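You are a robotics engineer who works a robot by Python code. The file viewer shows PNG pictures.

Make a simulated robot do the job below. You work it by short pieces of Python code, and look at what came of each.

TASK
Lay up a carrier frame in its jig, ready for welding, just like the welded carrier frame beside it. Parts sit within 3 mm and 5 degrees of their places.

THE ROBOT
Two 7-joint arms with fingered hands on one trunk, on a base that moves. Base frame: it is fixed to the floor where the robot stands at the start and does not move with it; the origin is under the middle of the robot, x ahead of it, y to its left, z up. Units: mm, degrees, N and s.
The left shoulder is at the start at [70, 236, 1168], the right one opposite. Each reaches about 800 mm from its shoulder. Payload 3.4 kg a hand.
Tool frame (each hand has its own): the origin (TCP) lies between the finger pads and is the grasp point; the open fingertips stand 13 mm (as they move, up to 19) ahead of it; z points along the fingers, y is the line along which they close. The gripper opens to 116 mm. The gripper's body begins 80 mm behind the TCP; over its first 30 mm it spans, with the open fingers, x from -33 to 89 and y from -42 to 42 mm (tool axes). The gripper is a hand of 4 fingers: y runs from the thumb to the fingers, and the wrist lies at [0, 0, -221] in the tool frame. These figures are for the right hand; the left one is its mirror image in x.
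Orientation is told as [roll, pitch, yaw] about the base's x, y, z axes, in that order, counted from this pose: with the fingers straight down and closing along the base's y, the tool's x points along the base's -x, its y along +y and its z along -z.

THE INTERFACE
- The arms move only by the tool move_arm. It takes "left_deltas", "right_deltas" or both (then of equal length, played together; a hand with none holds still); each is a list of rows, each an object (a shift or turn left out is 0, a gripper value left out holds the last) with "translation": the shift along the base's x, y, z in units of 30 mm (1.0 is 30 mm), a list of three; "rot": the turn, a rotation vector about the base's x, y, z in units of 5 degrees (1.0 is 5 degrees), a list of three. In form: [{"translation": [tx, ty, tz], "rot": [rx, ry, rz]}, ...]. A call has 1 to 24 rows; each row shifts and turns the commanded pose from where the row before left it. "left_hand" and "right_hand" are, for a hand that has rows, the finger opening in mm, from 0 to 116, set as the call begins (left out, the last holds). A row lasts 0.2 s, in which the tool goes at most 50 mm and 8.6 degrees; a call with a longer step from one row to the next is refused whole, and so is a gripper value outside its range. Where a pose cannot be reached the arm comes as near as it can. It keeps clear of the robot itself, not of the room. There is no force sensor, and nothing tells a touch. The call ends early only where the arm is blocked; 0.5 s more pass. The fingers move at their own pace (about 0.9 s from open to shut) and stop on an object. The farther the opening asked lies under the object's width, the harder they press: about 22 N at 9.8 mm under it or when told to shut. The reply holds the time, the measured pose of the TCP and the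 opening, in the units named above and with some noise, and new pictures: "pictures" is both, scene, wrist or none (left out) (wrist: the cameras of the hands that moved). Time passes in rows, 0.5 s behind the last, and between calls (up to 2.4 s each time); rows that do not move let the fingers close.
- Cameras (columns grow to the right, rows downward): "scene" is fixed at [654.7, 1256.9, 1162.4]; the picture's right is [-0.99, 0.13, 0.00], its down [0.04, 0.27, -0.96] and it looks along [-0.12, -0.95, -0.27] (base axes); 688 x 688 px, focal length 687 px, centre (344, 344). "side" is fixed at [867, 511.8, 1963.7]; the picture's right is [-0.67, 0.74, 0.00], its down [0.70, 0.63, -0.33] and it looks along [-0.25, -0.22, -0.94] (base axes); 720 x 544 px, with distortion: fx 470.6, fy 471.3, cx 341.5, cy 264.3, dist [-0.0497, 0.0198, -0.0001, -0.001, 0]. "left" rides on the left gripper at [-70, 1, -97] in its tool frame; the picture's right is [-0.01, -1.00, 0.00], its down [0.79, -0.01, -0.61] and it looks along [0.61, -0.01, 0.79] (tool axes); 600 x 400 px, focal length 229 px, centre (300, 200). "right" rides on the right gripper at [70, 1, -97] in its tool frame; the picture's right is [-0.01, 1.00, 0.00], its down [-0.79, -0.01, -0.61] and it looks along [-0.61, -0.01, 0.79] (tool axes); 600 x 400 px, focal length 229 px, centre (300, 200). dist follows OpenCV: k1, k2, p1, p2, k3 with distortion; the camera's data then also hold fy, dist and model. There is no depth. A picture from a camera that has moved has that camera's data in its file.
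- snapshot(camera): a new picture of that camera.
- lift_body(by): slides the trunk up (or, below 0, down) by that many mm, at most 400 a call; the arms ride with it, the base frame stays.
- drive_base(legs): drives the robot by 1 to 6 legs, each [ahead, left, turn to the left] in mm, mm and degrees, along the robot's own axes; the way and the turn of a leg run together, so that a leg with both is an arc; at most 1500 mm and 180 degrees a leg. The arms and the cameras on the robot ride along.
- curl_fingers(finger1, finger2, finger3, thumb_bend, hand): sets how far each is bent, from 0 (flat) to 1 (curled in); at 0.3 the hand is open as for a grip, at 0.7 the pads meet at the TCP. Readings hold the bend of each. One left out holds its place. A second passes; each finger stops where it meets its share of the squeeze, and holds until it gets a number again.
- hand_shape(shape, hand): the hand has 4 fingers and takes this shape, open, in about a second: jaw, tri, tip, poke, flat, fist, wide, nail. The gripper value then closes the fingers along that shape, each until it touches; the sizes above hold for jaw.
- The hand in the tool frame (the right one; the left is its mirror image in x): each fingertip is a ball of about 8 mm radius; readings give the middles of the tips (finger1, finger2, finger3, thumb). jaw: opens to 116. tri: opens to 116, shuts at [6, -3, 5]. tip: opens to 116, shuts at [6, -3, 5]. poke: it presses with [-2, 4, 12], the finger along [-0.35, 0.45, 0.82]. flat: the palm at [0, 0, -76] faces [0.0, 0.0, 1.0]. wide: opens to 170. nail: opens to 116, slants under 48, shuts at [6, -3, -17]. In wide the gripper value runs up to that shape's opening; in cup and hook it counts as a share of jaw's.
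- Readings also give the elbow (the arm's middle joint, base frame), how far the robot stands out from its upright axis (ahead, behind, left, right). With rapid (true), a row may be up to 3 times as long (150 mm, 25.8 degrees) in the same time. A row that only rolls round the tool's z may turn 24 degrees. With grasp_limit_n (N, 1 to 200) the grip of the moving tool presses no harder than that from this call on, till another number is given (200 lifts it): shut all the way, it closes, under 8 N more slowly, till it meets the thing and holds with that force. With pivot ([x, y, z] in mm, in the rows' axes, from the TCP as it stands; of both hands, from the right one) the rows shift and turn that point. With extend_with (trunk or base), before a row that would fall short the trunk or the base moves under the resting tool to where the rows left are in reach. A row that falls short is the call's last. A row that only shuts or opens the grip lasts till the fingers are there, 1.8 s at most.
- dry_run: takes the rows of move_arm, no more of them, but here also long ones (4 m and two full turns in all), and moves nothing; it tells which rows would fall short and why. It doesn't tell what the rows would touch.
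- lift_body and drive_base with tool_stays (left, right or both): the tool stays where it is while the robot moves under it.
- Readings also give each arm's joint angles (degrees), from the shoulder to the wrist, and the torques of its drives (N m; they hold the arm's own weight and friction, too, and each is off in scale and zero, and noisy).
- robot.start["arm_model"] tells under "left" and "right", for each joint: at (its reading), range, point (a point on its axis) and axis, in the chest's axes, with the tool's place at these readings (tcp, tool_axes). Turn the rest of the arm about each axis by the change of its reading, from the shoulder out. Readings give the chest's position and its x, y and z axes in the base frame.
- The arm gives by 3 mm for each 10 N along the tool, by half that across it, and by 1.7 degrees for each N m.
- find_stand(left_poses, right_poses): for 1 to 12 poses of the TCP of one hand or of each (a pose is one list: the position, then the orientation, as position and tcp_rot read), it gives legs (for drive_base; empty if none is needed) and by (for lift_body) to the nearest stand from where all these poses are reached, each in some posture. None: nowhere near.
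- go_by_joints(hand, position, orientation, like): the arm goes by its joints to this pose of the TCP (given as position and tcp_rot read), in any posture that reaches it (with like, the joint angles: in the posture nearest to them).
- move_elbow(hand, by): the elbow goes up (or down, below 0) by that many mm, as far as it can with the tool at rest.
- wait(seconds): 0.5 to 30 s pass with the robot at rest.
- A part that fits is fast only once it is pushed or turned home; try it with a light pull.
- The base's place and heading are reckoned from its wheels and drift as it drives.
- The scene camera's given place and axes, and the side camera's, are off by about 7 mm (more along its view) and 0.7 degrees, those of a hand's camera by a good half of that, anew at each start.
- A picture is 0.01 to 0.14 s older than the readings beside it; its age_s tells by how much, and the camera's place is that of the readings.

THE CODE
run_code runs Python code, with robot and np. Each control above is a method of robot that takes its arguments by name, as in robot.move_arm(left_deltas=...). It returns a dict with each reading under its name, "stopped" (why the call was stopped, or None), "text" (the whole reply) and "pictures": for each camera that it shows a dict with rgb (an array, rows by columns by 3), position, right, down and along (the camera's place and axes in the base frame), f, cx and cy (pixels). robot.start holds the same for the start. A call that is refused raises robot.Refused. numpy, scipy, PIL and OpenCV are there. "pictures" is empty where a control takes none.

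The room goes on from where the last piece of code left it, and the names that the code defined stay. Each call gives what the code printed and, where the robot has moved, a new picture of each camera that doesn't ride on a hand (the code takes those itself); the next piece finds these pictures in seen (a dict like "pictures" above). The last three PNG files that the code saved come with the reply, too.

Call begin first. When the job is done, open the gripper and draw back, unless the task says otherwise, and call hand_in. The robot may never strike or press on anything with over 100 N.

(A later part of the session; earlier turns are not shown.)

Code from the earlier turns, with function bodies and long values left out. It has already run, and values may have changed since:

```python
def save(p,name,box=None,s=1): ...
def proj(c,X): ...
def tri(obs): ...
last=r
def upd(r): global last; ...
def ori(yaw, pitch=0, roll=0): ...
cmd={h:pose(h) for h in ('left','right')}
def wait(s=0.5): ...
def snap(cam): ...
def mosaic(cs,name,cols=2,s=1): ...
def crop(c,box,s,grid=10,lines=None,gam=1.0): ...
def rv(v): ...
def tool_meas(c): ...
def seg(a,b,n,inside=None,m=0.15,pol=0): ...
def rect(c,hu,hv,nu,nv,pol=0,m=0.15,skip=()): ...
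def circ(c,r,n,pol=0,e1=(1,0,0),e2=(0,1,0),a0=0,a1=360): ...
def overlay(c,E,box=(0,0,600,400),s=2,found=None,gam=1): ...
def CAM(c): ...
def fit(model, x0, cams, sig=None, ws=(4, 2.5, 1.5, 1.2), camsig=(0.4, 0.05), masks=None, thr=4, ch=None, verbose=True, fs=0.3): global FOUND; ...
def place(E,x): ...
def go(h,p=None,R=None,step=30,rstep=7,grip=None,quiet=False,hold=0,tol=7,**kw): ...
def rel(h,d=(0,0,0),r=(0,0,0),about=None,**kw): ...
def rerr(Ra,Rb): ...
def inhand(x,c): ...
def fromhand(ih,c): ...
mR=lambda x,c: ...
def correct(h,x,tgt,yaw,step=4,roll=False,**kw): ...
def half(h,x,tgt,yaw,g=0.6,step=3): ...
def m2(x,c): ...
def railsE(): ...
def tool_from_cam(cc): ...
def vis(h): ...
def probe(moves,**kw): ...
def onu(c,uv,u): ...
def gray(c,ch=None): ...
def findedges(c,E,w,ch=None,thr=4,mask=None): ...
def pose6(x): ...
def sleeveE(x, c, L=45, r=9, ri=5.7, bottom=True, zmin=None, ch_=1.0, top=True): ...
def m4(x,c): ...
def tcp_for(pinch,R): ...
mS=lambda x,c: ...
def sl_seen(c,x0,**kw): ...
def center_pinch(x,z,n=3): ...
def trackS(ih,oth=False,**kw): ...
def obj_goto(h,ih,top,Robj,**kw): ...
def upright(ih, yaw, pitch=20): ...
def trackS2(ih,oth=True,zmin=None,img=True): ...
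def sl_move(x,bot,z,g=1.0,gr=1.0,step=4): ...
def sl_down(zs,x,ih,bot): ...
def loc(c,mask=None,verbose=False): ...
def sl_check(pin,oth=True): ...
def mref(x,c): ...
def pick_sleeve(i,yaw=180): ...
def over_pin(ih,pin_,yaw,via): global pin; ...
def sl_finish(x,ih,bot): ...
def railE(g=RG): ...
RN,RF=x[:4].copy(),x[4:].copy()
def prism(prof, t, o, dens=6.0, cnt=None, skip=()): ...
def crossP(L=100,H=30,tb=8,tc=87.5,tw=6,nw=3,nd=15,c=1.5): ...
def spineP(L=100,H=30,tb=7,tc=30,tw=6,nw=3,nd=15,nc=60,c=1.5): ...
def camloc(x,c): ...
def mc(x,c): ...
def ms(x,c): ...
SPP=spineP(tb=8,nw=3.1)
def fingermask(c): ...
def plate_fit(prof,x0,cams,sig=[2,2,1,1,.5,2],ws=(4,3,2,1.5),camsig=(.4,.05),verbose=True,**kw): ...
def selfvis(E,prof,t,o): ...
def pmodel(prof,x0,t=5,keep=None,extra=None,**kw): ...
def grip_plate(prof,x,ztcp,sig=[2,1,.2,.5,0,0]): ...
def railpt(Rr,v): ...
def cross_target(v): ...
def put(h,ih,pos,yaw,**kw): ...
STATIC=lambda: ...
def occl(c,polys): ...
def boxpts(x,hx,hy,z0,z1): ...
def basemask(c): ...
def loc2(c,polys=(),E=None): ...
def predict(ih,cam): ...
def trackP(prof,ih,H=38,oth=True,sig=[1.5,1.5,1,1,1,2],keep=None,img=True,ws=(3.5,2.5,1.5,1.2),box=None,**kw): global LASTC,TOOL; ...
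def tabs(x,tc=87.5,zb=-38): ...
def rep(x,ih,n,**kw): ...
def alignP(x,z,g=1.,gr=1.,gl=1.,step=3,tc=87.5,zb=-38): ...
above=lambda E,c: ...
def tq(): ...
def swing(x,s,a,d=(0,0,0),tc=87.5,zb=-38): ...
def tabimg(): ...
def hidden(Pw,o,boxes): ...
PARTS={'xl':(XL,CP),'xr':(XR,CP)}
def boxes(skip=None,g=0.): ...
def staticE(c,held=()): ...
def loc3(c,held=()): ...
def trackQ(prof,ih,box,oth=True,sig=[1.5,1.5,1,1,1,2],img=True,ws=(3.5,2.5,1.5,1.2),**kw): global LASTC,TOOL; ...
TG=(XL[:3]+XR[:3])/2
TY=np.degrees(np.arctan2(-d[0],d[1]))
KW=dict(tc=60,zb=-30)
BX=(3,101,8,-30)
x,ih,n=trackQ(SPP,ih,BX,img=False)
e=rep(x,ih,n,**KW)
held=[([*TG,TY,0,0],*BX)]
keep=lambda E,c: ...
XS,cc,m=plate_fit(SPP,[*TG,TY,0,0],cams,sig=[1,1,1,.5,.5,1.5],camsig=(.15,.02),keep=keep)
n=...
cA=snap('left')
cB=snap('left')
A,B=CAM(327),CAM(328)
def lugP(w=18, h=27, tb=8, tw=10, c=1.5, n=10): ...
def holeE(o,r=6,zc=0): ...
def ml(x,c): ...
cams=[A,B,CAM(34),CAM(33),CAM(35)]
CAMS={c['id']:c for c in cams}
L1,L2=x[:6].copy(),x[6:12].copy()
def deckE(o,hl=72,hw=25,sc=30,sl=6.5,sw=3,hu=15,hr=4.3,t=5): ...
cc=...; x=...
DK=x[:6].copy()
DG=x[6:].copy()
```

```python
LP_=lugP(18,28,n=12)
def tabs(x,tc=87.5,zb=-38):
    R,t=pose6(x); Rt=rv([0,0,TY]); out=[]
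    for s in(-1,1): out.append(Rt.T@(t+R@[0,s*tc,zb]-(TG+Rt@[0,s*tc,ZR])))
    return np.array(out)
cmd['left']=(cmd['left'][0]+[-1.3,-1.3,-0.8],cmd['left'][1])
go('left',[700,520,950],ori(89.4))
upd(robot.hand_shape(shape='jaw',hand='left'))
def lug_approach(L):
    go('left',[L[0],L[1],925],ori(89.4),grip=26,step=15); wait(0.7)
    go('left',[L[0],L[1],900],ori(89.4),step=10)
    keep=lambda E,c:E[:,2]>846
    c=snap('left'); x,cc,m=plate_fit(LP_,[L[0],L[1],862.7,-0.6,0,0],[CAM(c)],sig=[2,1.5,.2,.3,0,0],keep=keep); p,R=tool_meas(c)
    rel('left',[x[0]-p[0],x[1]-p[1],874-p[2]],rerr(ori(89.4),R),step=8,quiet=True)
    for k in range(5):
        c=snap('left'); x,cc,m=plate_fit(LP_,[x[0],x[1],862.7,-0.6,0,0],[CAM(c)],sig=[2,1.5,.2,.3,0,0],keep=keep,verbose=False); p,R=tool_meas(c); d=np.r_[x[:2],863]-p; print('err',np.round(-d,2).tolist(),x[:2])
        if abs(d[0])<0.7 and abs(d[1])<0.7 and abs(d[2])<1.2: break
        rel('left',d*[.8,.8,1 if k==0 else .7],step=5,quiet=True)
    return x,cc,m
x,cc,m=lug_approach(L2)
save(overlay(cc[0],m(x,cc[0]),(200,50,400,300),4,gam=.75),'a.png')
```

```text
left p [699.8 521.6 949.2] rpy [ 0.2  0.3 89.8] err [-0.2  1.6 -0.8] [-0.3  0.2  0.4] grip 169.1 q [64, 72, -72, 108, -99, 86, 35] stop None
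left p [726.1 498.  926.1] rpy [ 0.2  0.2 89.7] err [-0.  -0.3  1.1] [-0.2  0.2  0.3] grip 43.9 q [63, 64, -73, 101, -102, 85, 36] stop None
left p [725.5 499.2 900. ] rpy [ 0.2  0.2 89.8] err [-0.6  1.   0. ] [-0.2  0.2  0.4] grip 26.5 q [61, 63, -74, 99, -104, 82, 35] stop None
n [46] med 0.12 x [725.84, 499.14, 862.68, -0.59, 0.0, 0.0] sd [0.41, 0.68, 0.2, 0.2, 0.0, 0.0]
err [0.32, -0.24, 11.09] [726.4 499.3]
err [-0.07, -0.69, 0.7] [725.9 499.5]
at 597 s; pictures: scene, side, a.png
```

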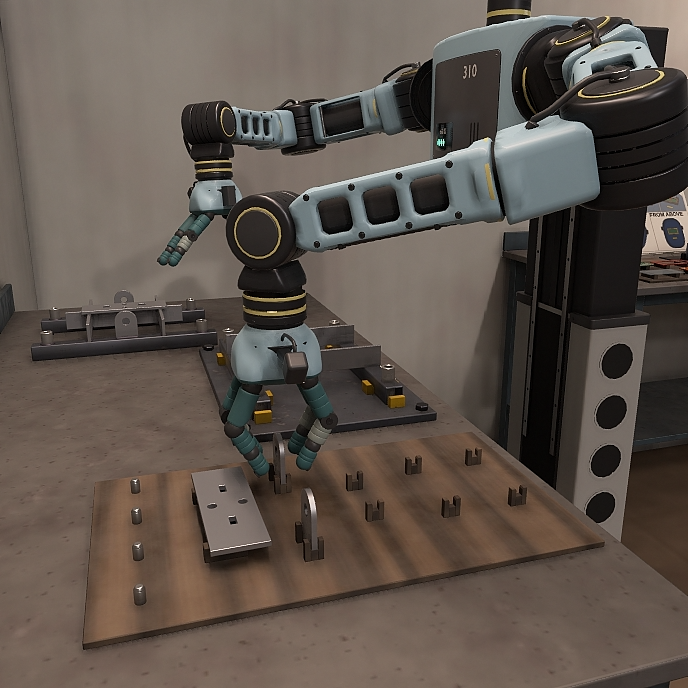

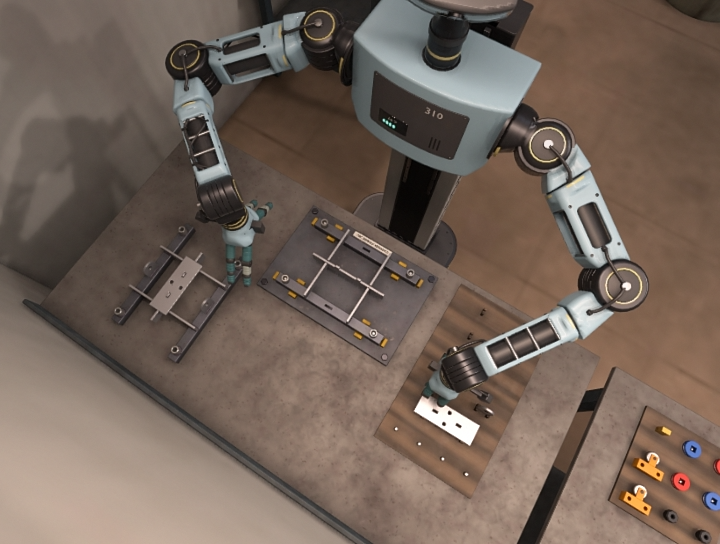

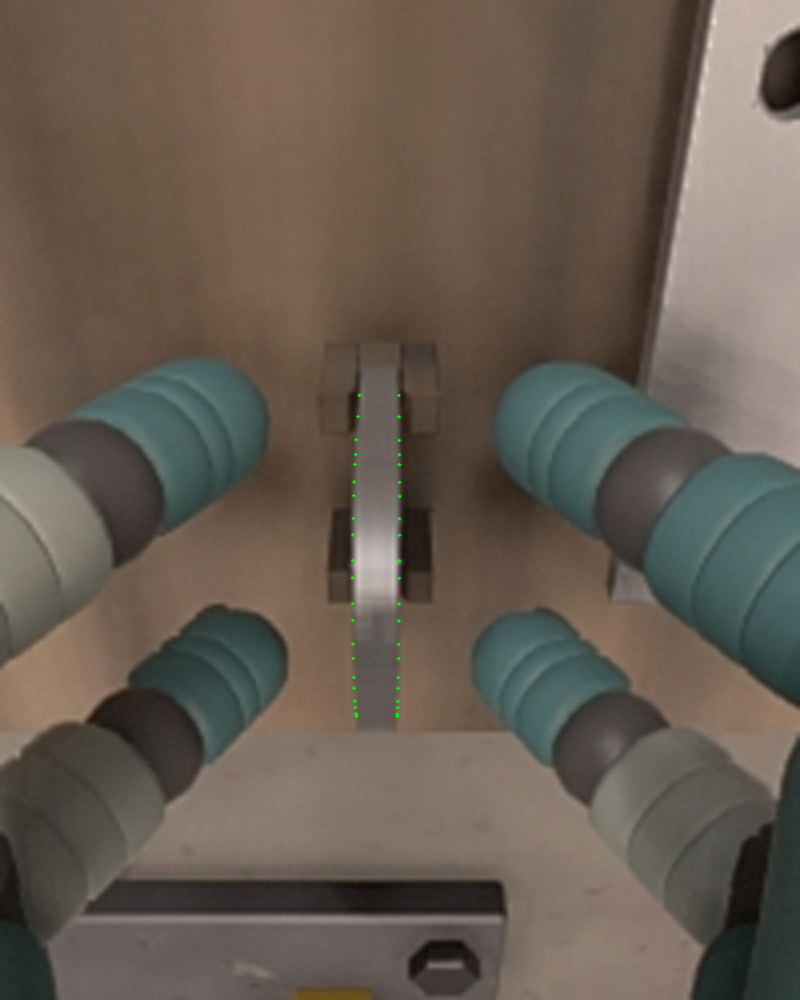

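```python
def prism(prof,t,o,dens=6.,cnt=None,skip=()):
    prof=np.array(prof,float); ref=prof if cnt is None else np.array(cnt,float); n=len(prof); E=[]
    vis=[]
    for i in range(n):
        a,b=ref[i],ref[(i+1)%n]; d=b-a; nr=np.array([d[1],-d[0]])/np.linalg.norm(d)
        vis.append(nr@(o[1:]-(a+b)/2)>0)
    for i in range(n):
        a,b=prof[i],prof[(i+1)%n]; d=ref[(i+1)%n]-ref[i]; L=np.linalg.norm(d)
        if L>3.5:
            k=int(np.clip(round(L/dens),2,16)); m=min(0.3,1.8/L)
            for s in(-1,1):
                if s*o[0]>t/2 or vis[i]: E.append(seg([s*t/2,*a],[s*t/2,*b],k,[-s,0,0],m))
        dp=ref[i]-ref[i-1]; cr=(dp[0]*d[1]-dp[1]*d[0])/np.linalg.norm(dp)/L
        if (cr>0.5 and (vis[i] or vis[i-1])) or (cr>0.01 and vis[i]!=vis[i-1]): E.append(seg([-t/2,*a],[t/2,*a],3,[0,1,0],0.3))
    return np.vstack(E)
def lug_center(x):
    keep=lambda E,c:E[:,2]>846
    for k in range(5):
        c=snap('left'); x,cc,m=plate_fit(LP_,[x[0],x[1],862.7,-0.6,0,0],[CAM(c)],sig=[2,1.5,.2,.3,0,0],keep=keep,verbose=False); p,R=tool_meas(c); d=np.r_[x[:2],863]-p; print('err',np.round(-d,2).tolist(),x[:2])
        if abs(d[0])<0.7 and abs(d[1])<0.7 and abs(d[2])<1.2: break
        rel('left',d*.8,step=5,quiet=True)
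    return x,cc,m
def lug_grip(x):
    go('left',grip=16,hold=4,quiet=True,grasp_limit_n=20)
    go('left',grip=0,hold=5,quiet=True); print(last['left_grip_width'],last['left_fingertips'])
    c=snap('left'); x,cc,m=plate_fit(LP_,x,[CAM(c)],sig=[2,1,.3,2,0,2],keep=lambda E,c:E[:,2]>846); ih=inhand(x,c); print('inhand',ih[0])
    a=overlay(cc[0],m(x,cc[0]),(200,50,400,300),3,gam=.75)
    rel('left',[0,0,10],step=3,quiet=True); rel('left',[0,0,25],step=6)
    c=snap('left'); x,cc,m=plate_fit(LP_,fromhand(ih,c),[CAM(c)],sig=[2,1,.5,2,2,2]); ih=inhand(x,c); print(ih[0],last['left_grip_width'])
    mosaic([a,overlay(cc[0],m(x,cc[0]),(200,50,400,300),3,gam=.75)],'a.png'); return x,ih
x,cc,m=lug_center([725.9,498.5])
x,ih=lug_grip(x)
```

```text
err [-0.02, 1.37, 0.7] [725.8 497.5]
err [-0.5, 0.43, -0.12] [725.8 498.3]
1.3 [[-18.9, 5.0, 2.7], [19.1, 8.3, 4.2], [18.4, -5.5, 4.0], [-19.4, -4.3, 3.5]]
n [20] med 0.28 x [725.96, 498.79, 862.66, -1.97, 0.0, -2.02] sd [0.61, 0.93, 0.3, 0.69, 0.0, 1.68]
inhand [-1.4 -0.4 -0.5]
left p [725.7 498.6 897.4] rpy [-0.3  0.  89.3] err [-0.6  1.3  0.2] [-0.2 -0.1  0.3] grip 1.6 q [62, 64, -76, 100, -104, 81, 35] stop None
n [19] med 0.21 x [727.05, 499.14, 898.04, 0.22, -0.08, -1.94] sd [0.59, 0.86, 0.48, 0.78, 1.99, 1.56]
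[-1.6 -1.3 -0.4] 1.6
at 604 s; pictures: scene, side, a.png
```

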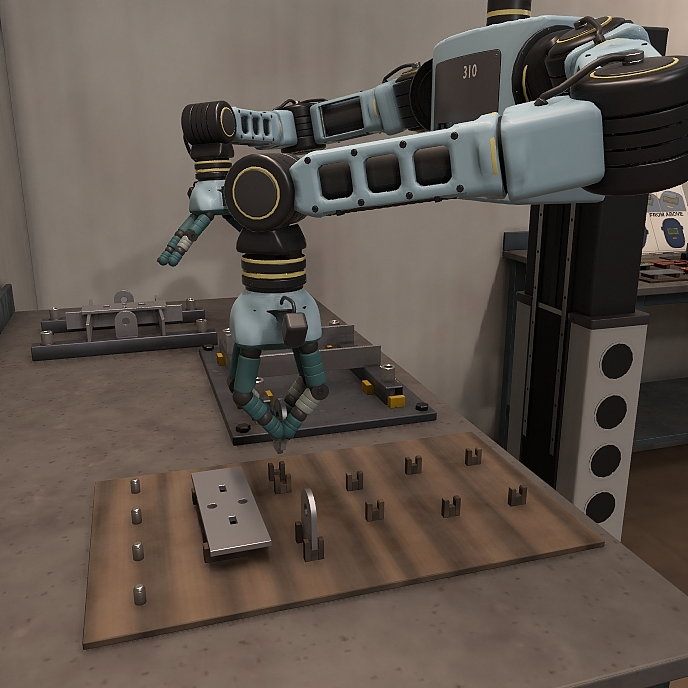

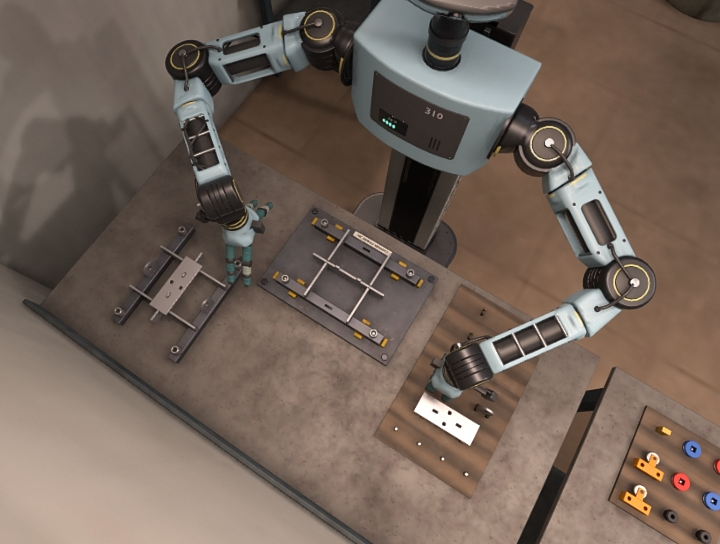

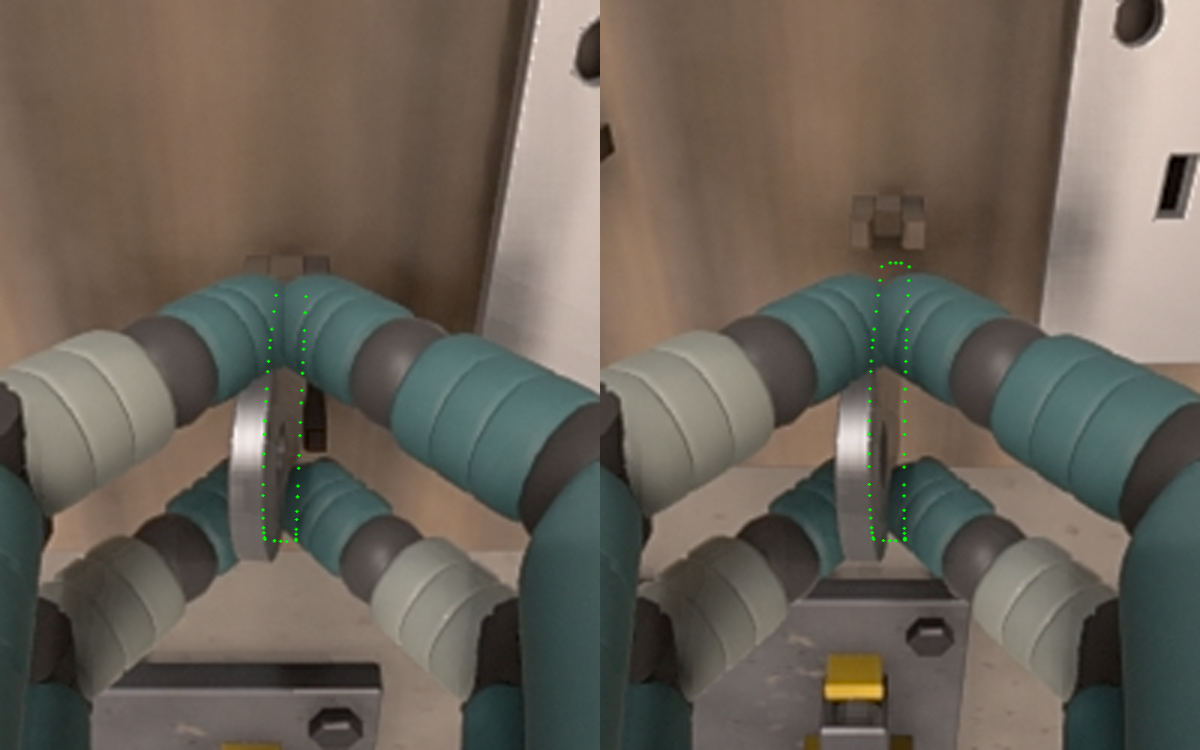

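```python
wait(1)
c=snap('left'); s_=snap('scene'); print(last['left_fingertips'],last['left_bend'])
save(crop(c,(240,110,340,250),9,gam=.7),'a.png'); save(crop(s_,(235,385,325,505),9,gam=.7),'b.png')
```

```text
[[-18.9, 5.0, 2.7], [18.9, 6.6, 3.9], [18.3, -6.2, 3.9], [-19.4, -4.3, 3.5]] [0.72, 0.71, 0.71, 0.74]
at 605 s; pictures: scene, side, a.png, b.png
```

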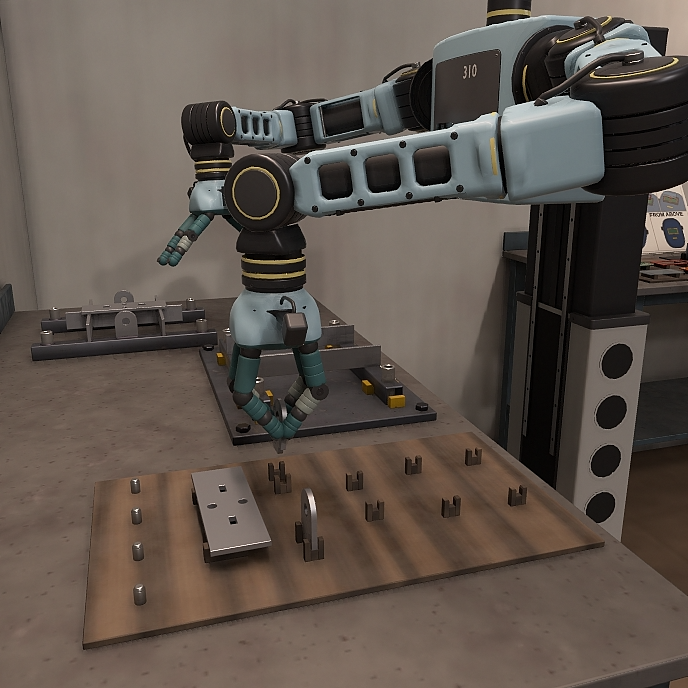

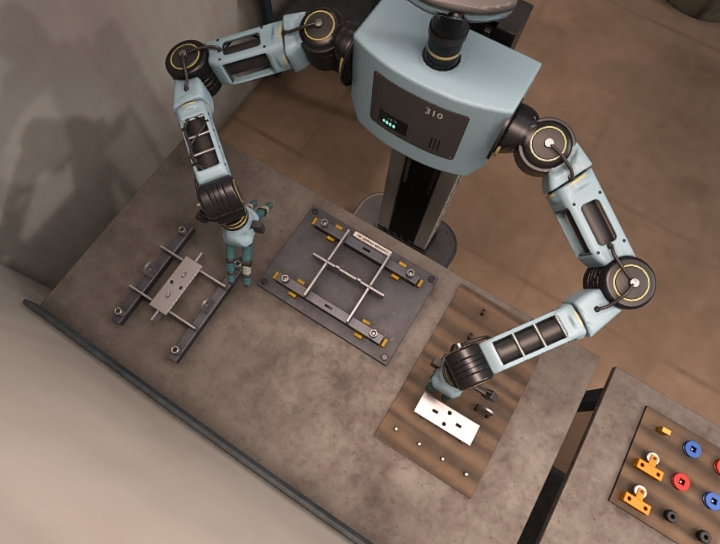

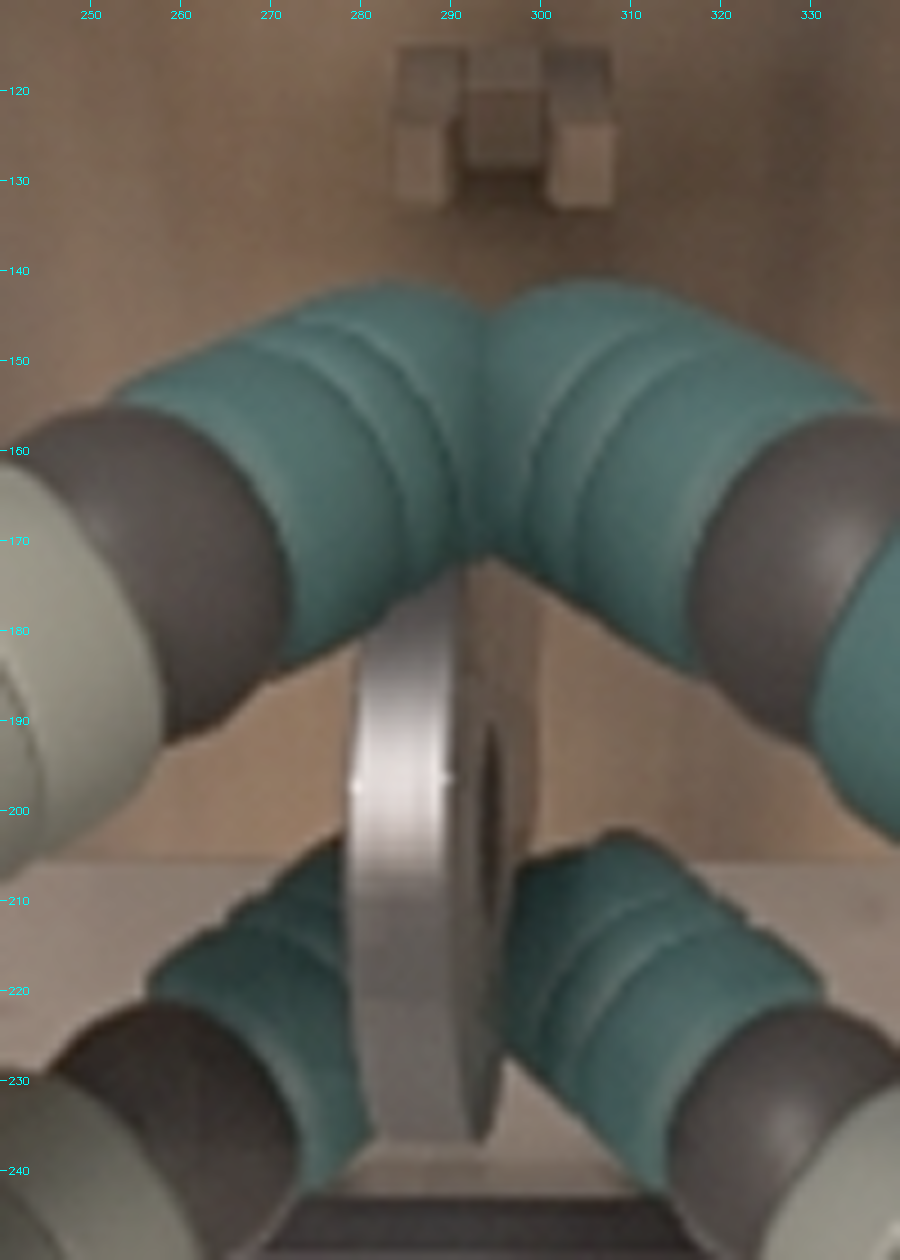

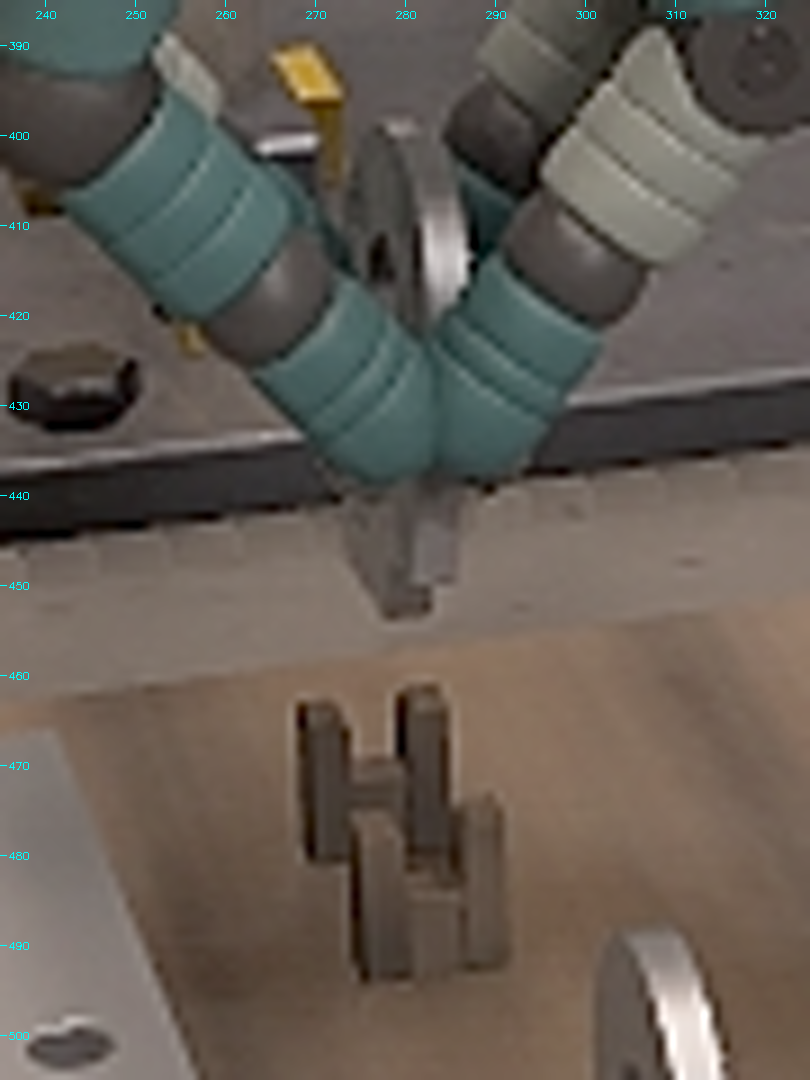

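```python
k=CAM(c); p,R=tool_meas(c); best=[]
for yw in(2,7):
  for ln in(-4,-9):
    for du in(-1,-2.5):
        x0=[p[0]+du,p[1]-4.5,p[2]+0.5,yw,0,ln]
        x,cc,m=plate_fit(LP_,x0,[k],sig=[2,2,.5,5,2,5],verbose=False,extra=lambda o:circ([2.5,0,0],6,14,0,(0,1,0),(0,0,1)),ws=(4,3,2,1.2))
        best.append((len(FOUND[0]),x)); print(len(FOUND[0]),np.round(x-np.r_[p,0,0,0],1))
best.sort(key=lambda a:-a[0]); x=best[0][1]; ih=inhand(x,c)
m=pmodel(LP_,x,extra=lambda o:circ([2.5,0,0],6,14,0,(0,1,0),(0,0,1)))
save(overlay(k,m(x,k),(240,110,340,250),8,gam=.7),'a.png')
```

```text
31 [-1.1 -7.   0.7  7.6  0.2 -7.9]
35 [-2.5 -3.4  0.3  2.8  0.  -5.1]
27 [ -0.9  -3.3   0.4   3.7   0.1 -10.3]
34 [-2.5 -3.2  0.4  2.7  0.  -5.2]
30 [-1.  -7.1  0.6  8.2  0.3 -7.5]
35 [-2.4 -7.   0.6  5.   0.3 -4.1]
30 [-1.1 -7.   0.7  7.6  0.3 -8. ]
40 [-2.5 -3.4  0.3  2.7  0.5 -4.9]
at 605 s; pictures: a.png
```

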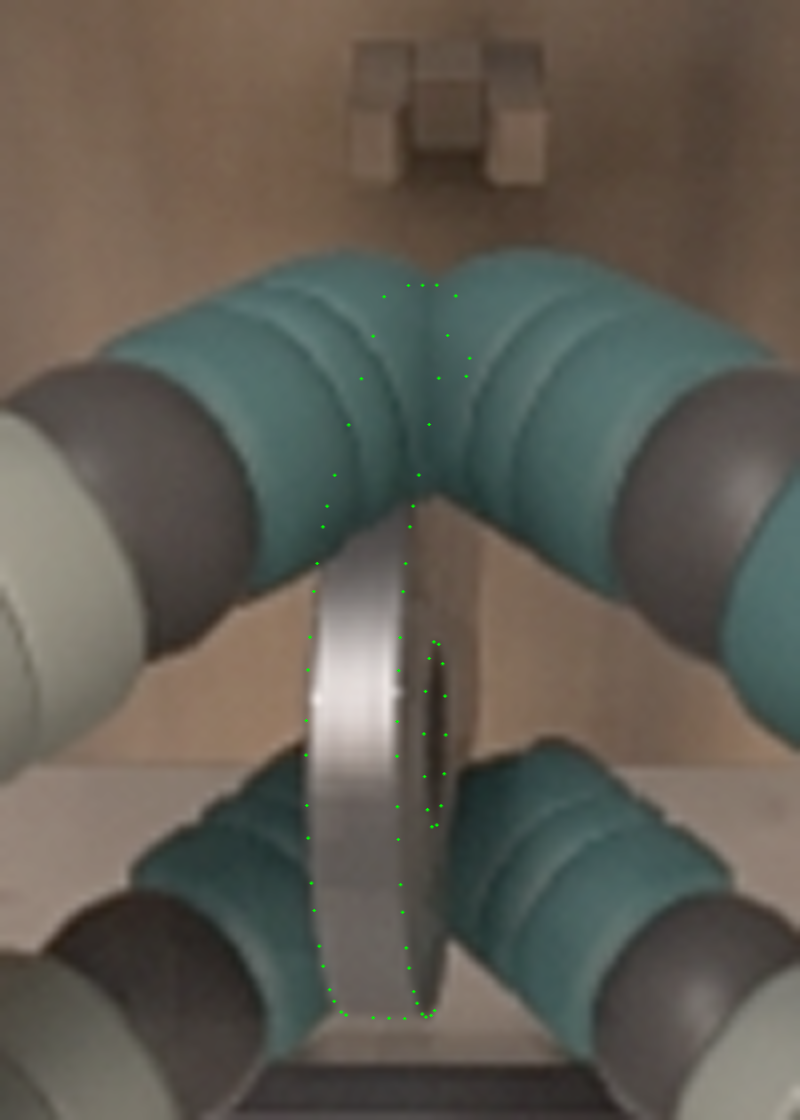

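```python
TG=railpt(RF,0)+[0,0,28]; TY=RF[3]; ZR=-28; KW=dict(tc=10,zb=-36); BX=(3,18,18,-36); print(TG)
go('right',[640,40,965],ori(60,-10)); go('right',[612,85,940],ori(45,-15))
rel('left',[0,0,45],step=8,quiet=True)
put('left',ih,[720,380,945],TY,step=12,rstep=2)
put('left',ih,TG+[0,0,62],TY,step=12)
put('left',ih,TG+[0,0,28],TY,step=6); wait(0.5)
LX=lambda o: circ([2.5*np.sign(o[0]),0,0],6,14,0,(0,1,0),(0,0,1)) if abs(o[0])>6 else np.zeros((0,10))
def trackL(ih,ws=(3.5,2.5,1.5,1.2),sig=[1.5,1.5,1.5,3,3,3],img=True):
    x,ih,n=trackQ(LP_,ih,BX,sig=sig,img=False,ws=ws,extra=LX); cc,m=LASTC
    if img:
        ims=[]
        for k in cc:
            q=proj(k,x[:3]-[0,0,15])[0].astype(int); hw,hh,s=(70,90,5) if k['cam']=='left' else (39,50,9)
            q=np.clip(q,[hw,hh],[600-hw,400-hh]); ims.append(overlay(k,np.vstack([m(x,k),k['E']]),(q[0]-hw,q[1]-hh,q[0]+hw,q[1]+hh),s,gam=.7))
        mosaic(ims,'a.png')
    e=tabs(x,**KW); print('foot',np.round(e.mean(0),2).tolist(),'yaw %.2f tilt %.2f lean %.2f'%(x[3]-TY,x[4],x[5]),'inhand',np.round(ih[0],2).tolist(),n)
    return x,ih,e.mean(0)
x,ih,e=trackL(ih,ws=(5,3.5,2.5,1.5,1.2))
```

```text
[711.2 187.5 883.9]
right p [642.6  40.9 964.5] rpy [ -0.1 -10.1  59.7] err [ 2.6  0.9 -0.5] [ 0.  -0.1 -0.3] grip 170.1 q [68, 57, -77, 129, 75, -83, -80] stop None
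right p [614.8  83.  939.7] rpy [ -0.1 -15.3  44.9] err [ 2.8 -2.  -0.3] [ 0.1 -0.3 -0.1] grip 170.1 q [62, 53, -80, 136, 60, -81, -53] stop None
left p [722.8 382.8 943.6] rpy [ 4.6  1.1 86.1] err [ 0.1 -0.4 -0.8] [-0.3 -0.   0.1] grip 1.3 q [71, 48, -77, 100, -99, 93, 47] stop None
left p [713.3 189.7 947. ] rpy [ 4.7  1.1 86.1] err [-0.7 -1.   1.7] [-0.3  0.1  0.1] grip 1.0 q [73, 16, -80, 86, -102, 95, 64] stop None
left p [715.3 190.6 910.7] rpy [ 4.7  1.1 86.1] err [ 1.4 -0.2 -0.6] [-0.3  0.1  0.1] grip 1.0 q [70, 15, -82, 84, -104, 91, 63] stop None
foot [-0.45, -0.56, 20.8] yaw -0.19 tilt -0.64 lean 2.36 inhand [3.07, 1.96, -1.48] [30, 49, 155, 294]
at 621 s; pictures: scene, side, a.png
```

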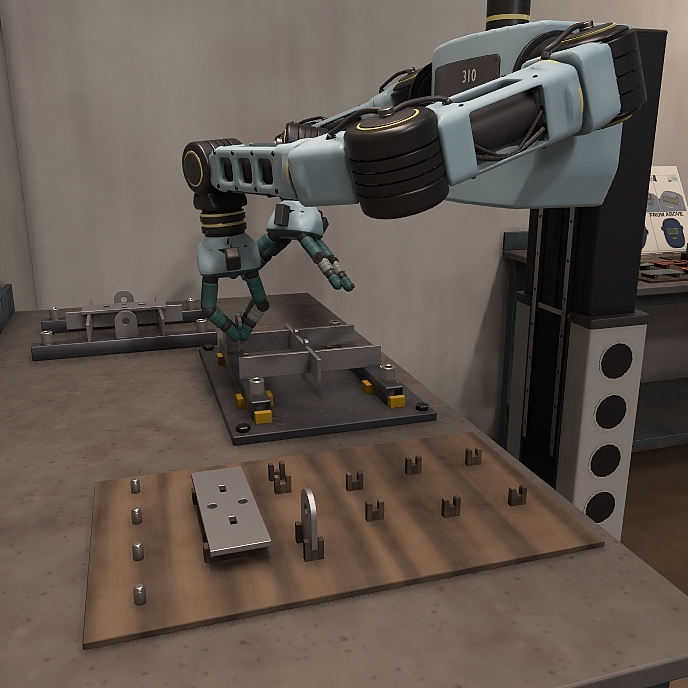

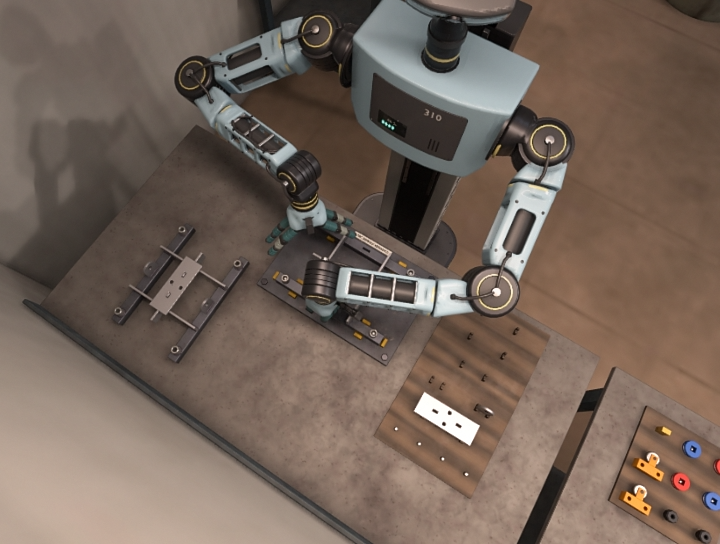

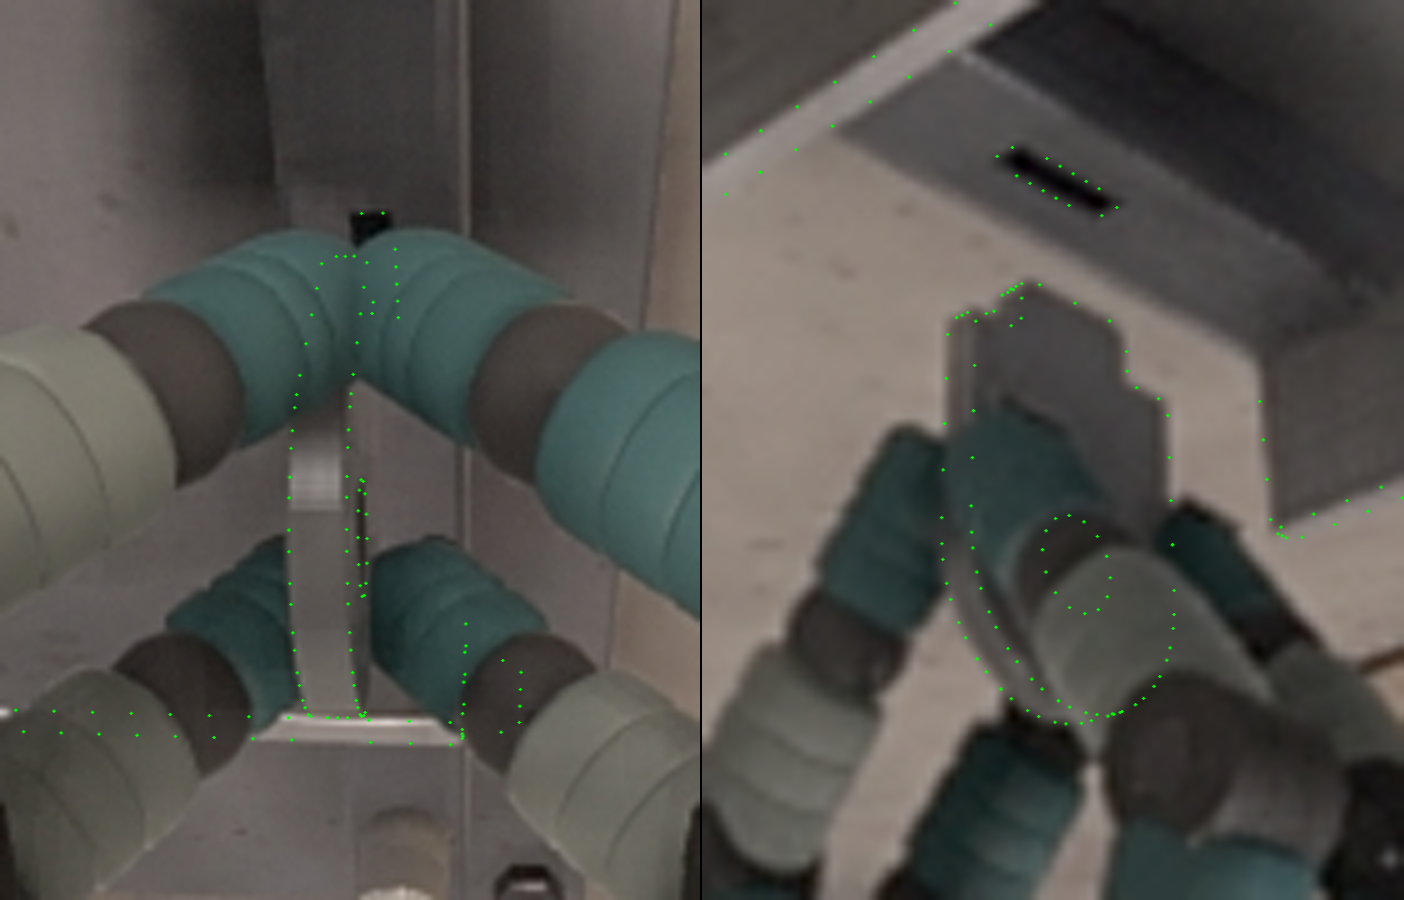

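```python
alignP(x,10,**KW); x,ih,e=trackL(ih)
alignP(x,5,g=.7,gr=.6,gl=.6,**KW); x,ih,e=trackL(ih)
ccA=LASTC[0]
go('right',[660,50,950],ori(70,-10)); go('right',[712,60,935],ori(90,-5)); wait(0.5)
cE=loc3(snap('right'),[(x,*BX)])
keep=lambda E,c:(~hidden(E[:,:3],c['position'],boxes()))&(E[:,2]>856.4)
x,cc,m=plate_fit(LP_,x,[ccA[0],ccA[1],cE],sig=[1.5,1.5,1.5,3,3,3],camsig=(.15,.02),keep=keep,extra=LX); print(tabs(x,**KW))
q=proj(cE,x[:3]-[0,0,20])[0].astype(int)
mosaic([overlay(cc[2],np.vstack([m(x,cc[2]),cE['E']]),(q[0]-30,q[1]-35,q[0]+30,q[1]+45),11,gam=.6),crop(cE,(q[0]-30,q[1]-35,q[0]+30,q[1]+45),11,grid=0,gam=.6)],'b.png')
```

```text
foot [-0.05, 0.93, 10.43] yaw -0.02 tilt -0.20 lean -0.19 inhand [2.76, 1.85, -1.27] [27, 41, 140, 290]
foot [0.21, 0.41, 4.89] yaw -0.06 tilt -0.62 lean 0.30 inhand [2.85, 2.02, -1.09] [31, 37, 150, 284]
right p [662.5  48.3 950.5] rpy [  0.2 -10.3  69.8] err [ 2.5 -1.7  0.5] [ 0.3  0.1 -0.2] grip 170.1 q [68, 54, -79, 122, 76, -81, -93] stop None
right p [713.   58.2 935. ] rpy [ 0.  -5.3 89.9] err [ 1.  -1.8  0. ] [ 0.3 -0.  -0.1] grip 170.1 q [71, 42, -81, 104, 78, -85, -119] stop None
n [36, 36, 43] med 0.19 x [711.6, 187.83, 896.4, -0.16, -1.65, 0.01] sd [0.13, 0.27, 0.22, 0.32, 1.19, 0.3]
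[[ 0.4 -0.7  4.8]
 [ 0.3 -0.7  4.2]]
at 626 s; pictures: scene, side, a.png, b.png
```

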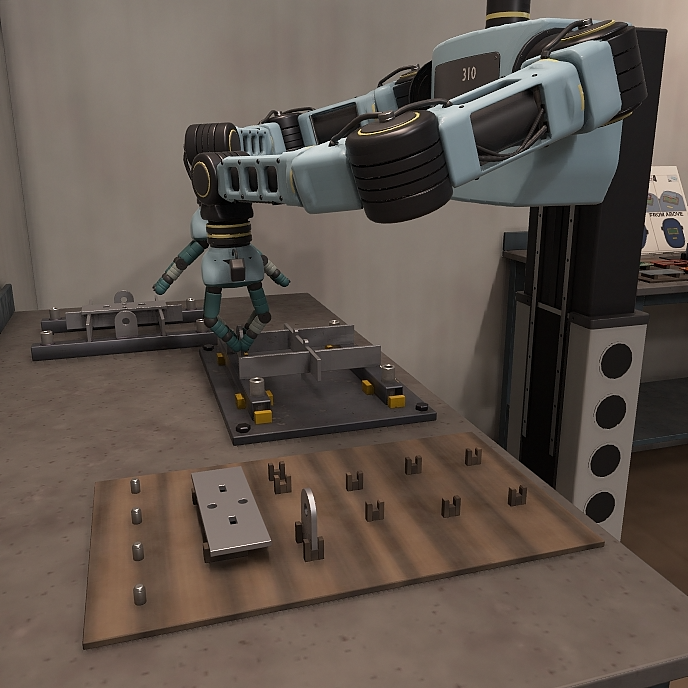

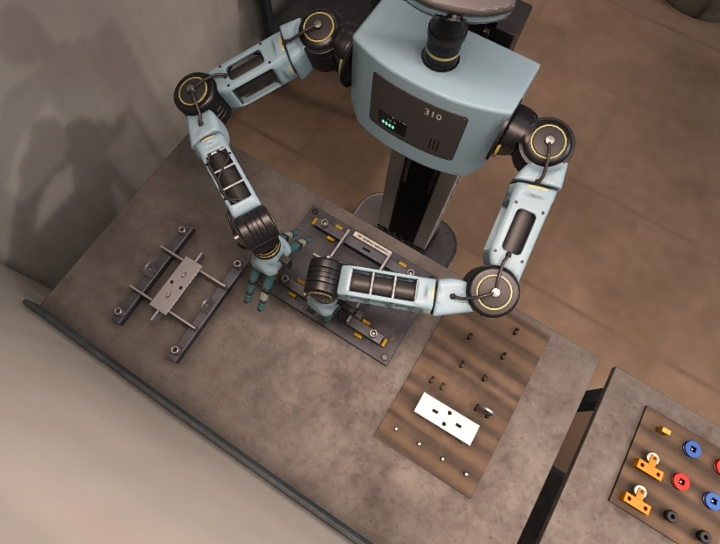

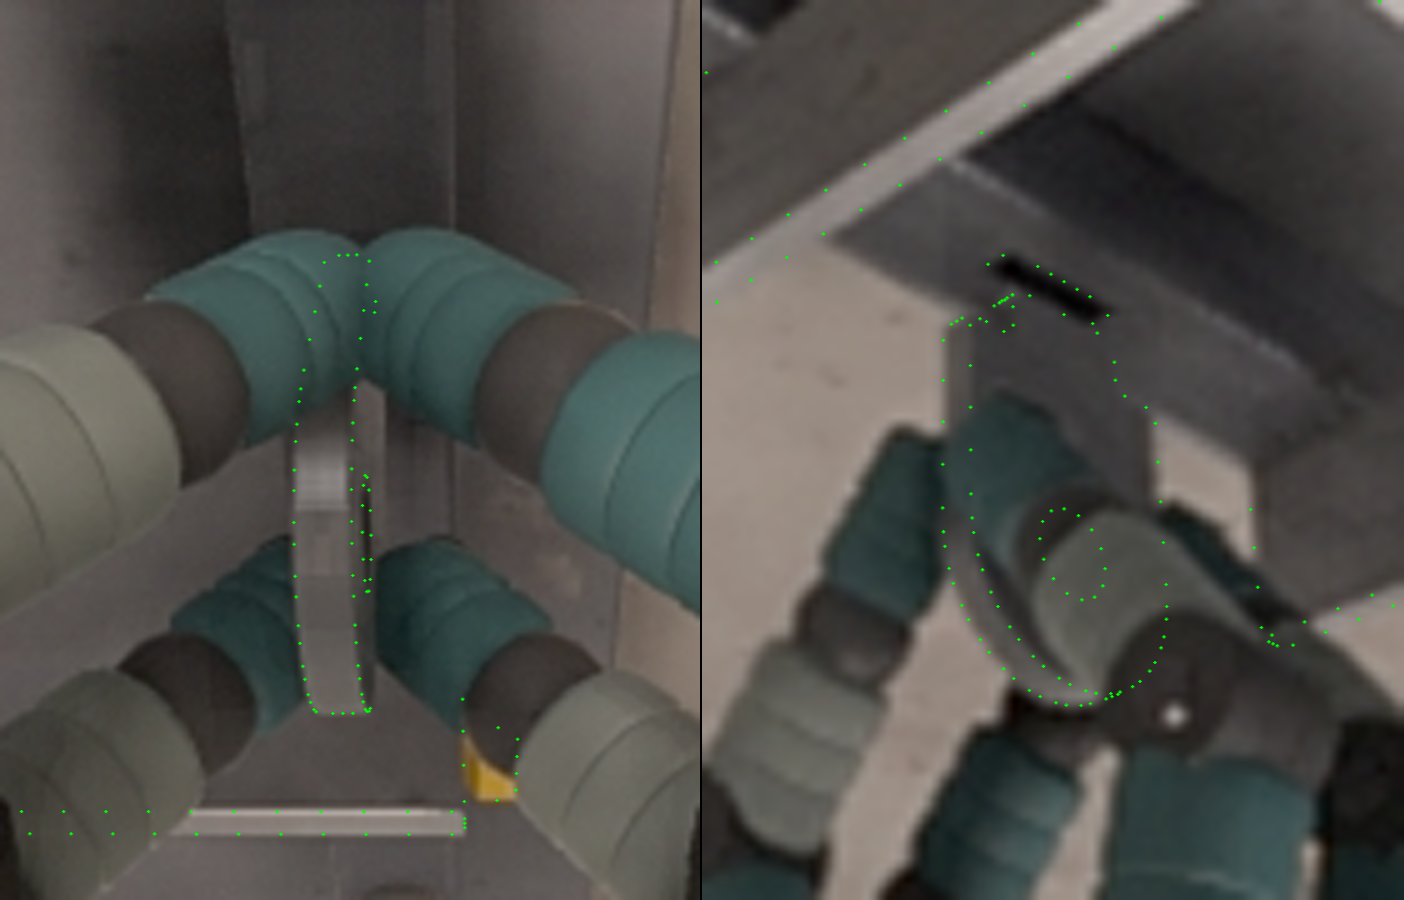

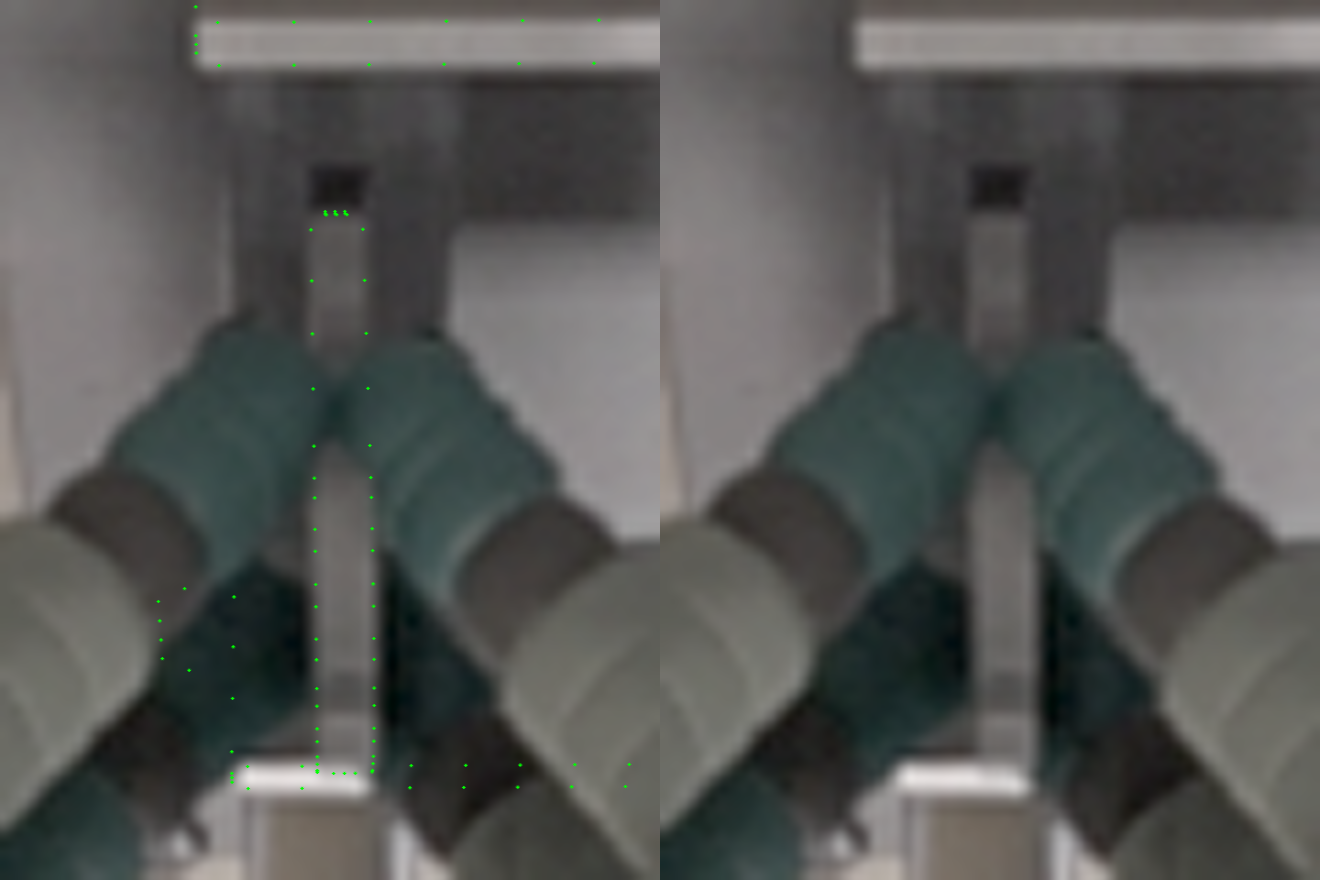

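```python
p,R=tool_from_cam(ccA[0]); Rx,t=pose6(x); ih=(R.T@(t-p),R.T@Rx)
SG=[1.5,.5,.7,2,1,3]
rel('left',[-0.2,0.4,-3.2],step=1.2,quiet=True); x,ih,e=trackL(ih,sig=SG,img=False); print(tq())
rel('left',[-0.5*e[0],0,-3.5],step=1.0,quiet=True); x,ih,e=trackL(ih,sig=SG); print(tq())
```

```text
foot [-0.42, -1.08, 1.48] yaw 0.44 tilt -1.58 lean 0.24 inhand [3.36, 1.98, -0.82] [32, 40, 151, 199]
[12.6, -0.6, 6.2, 2.3, -0.0, 0.0, -0.0]
foot [0.31, -0.73, -2.09] yaw 0.51 tilt -1.52 lean -0.05 inhand [3.31, 2.01, -0.85] [32, 38, 155, 205]
[12.6, -0.9, 6.2, 2.3, -0.0, 0.0, -0.1]
at 628 s; pictures: scene, side, a.png
```

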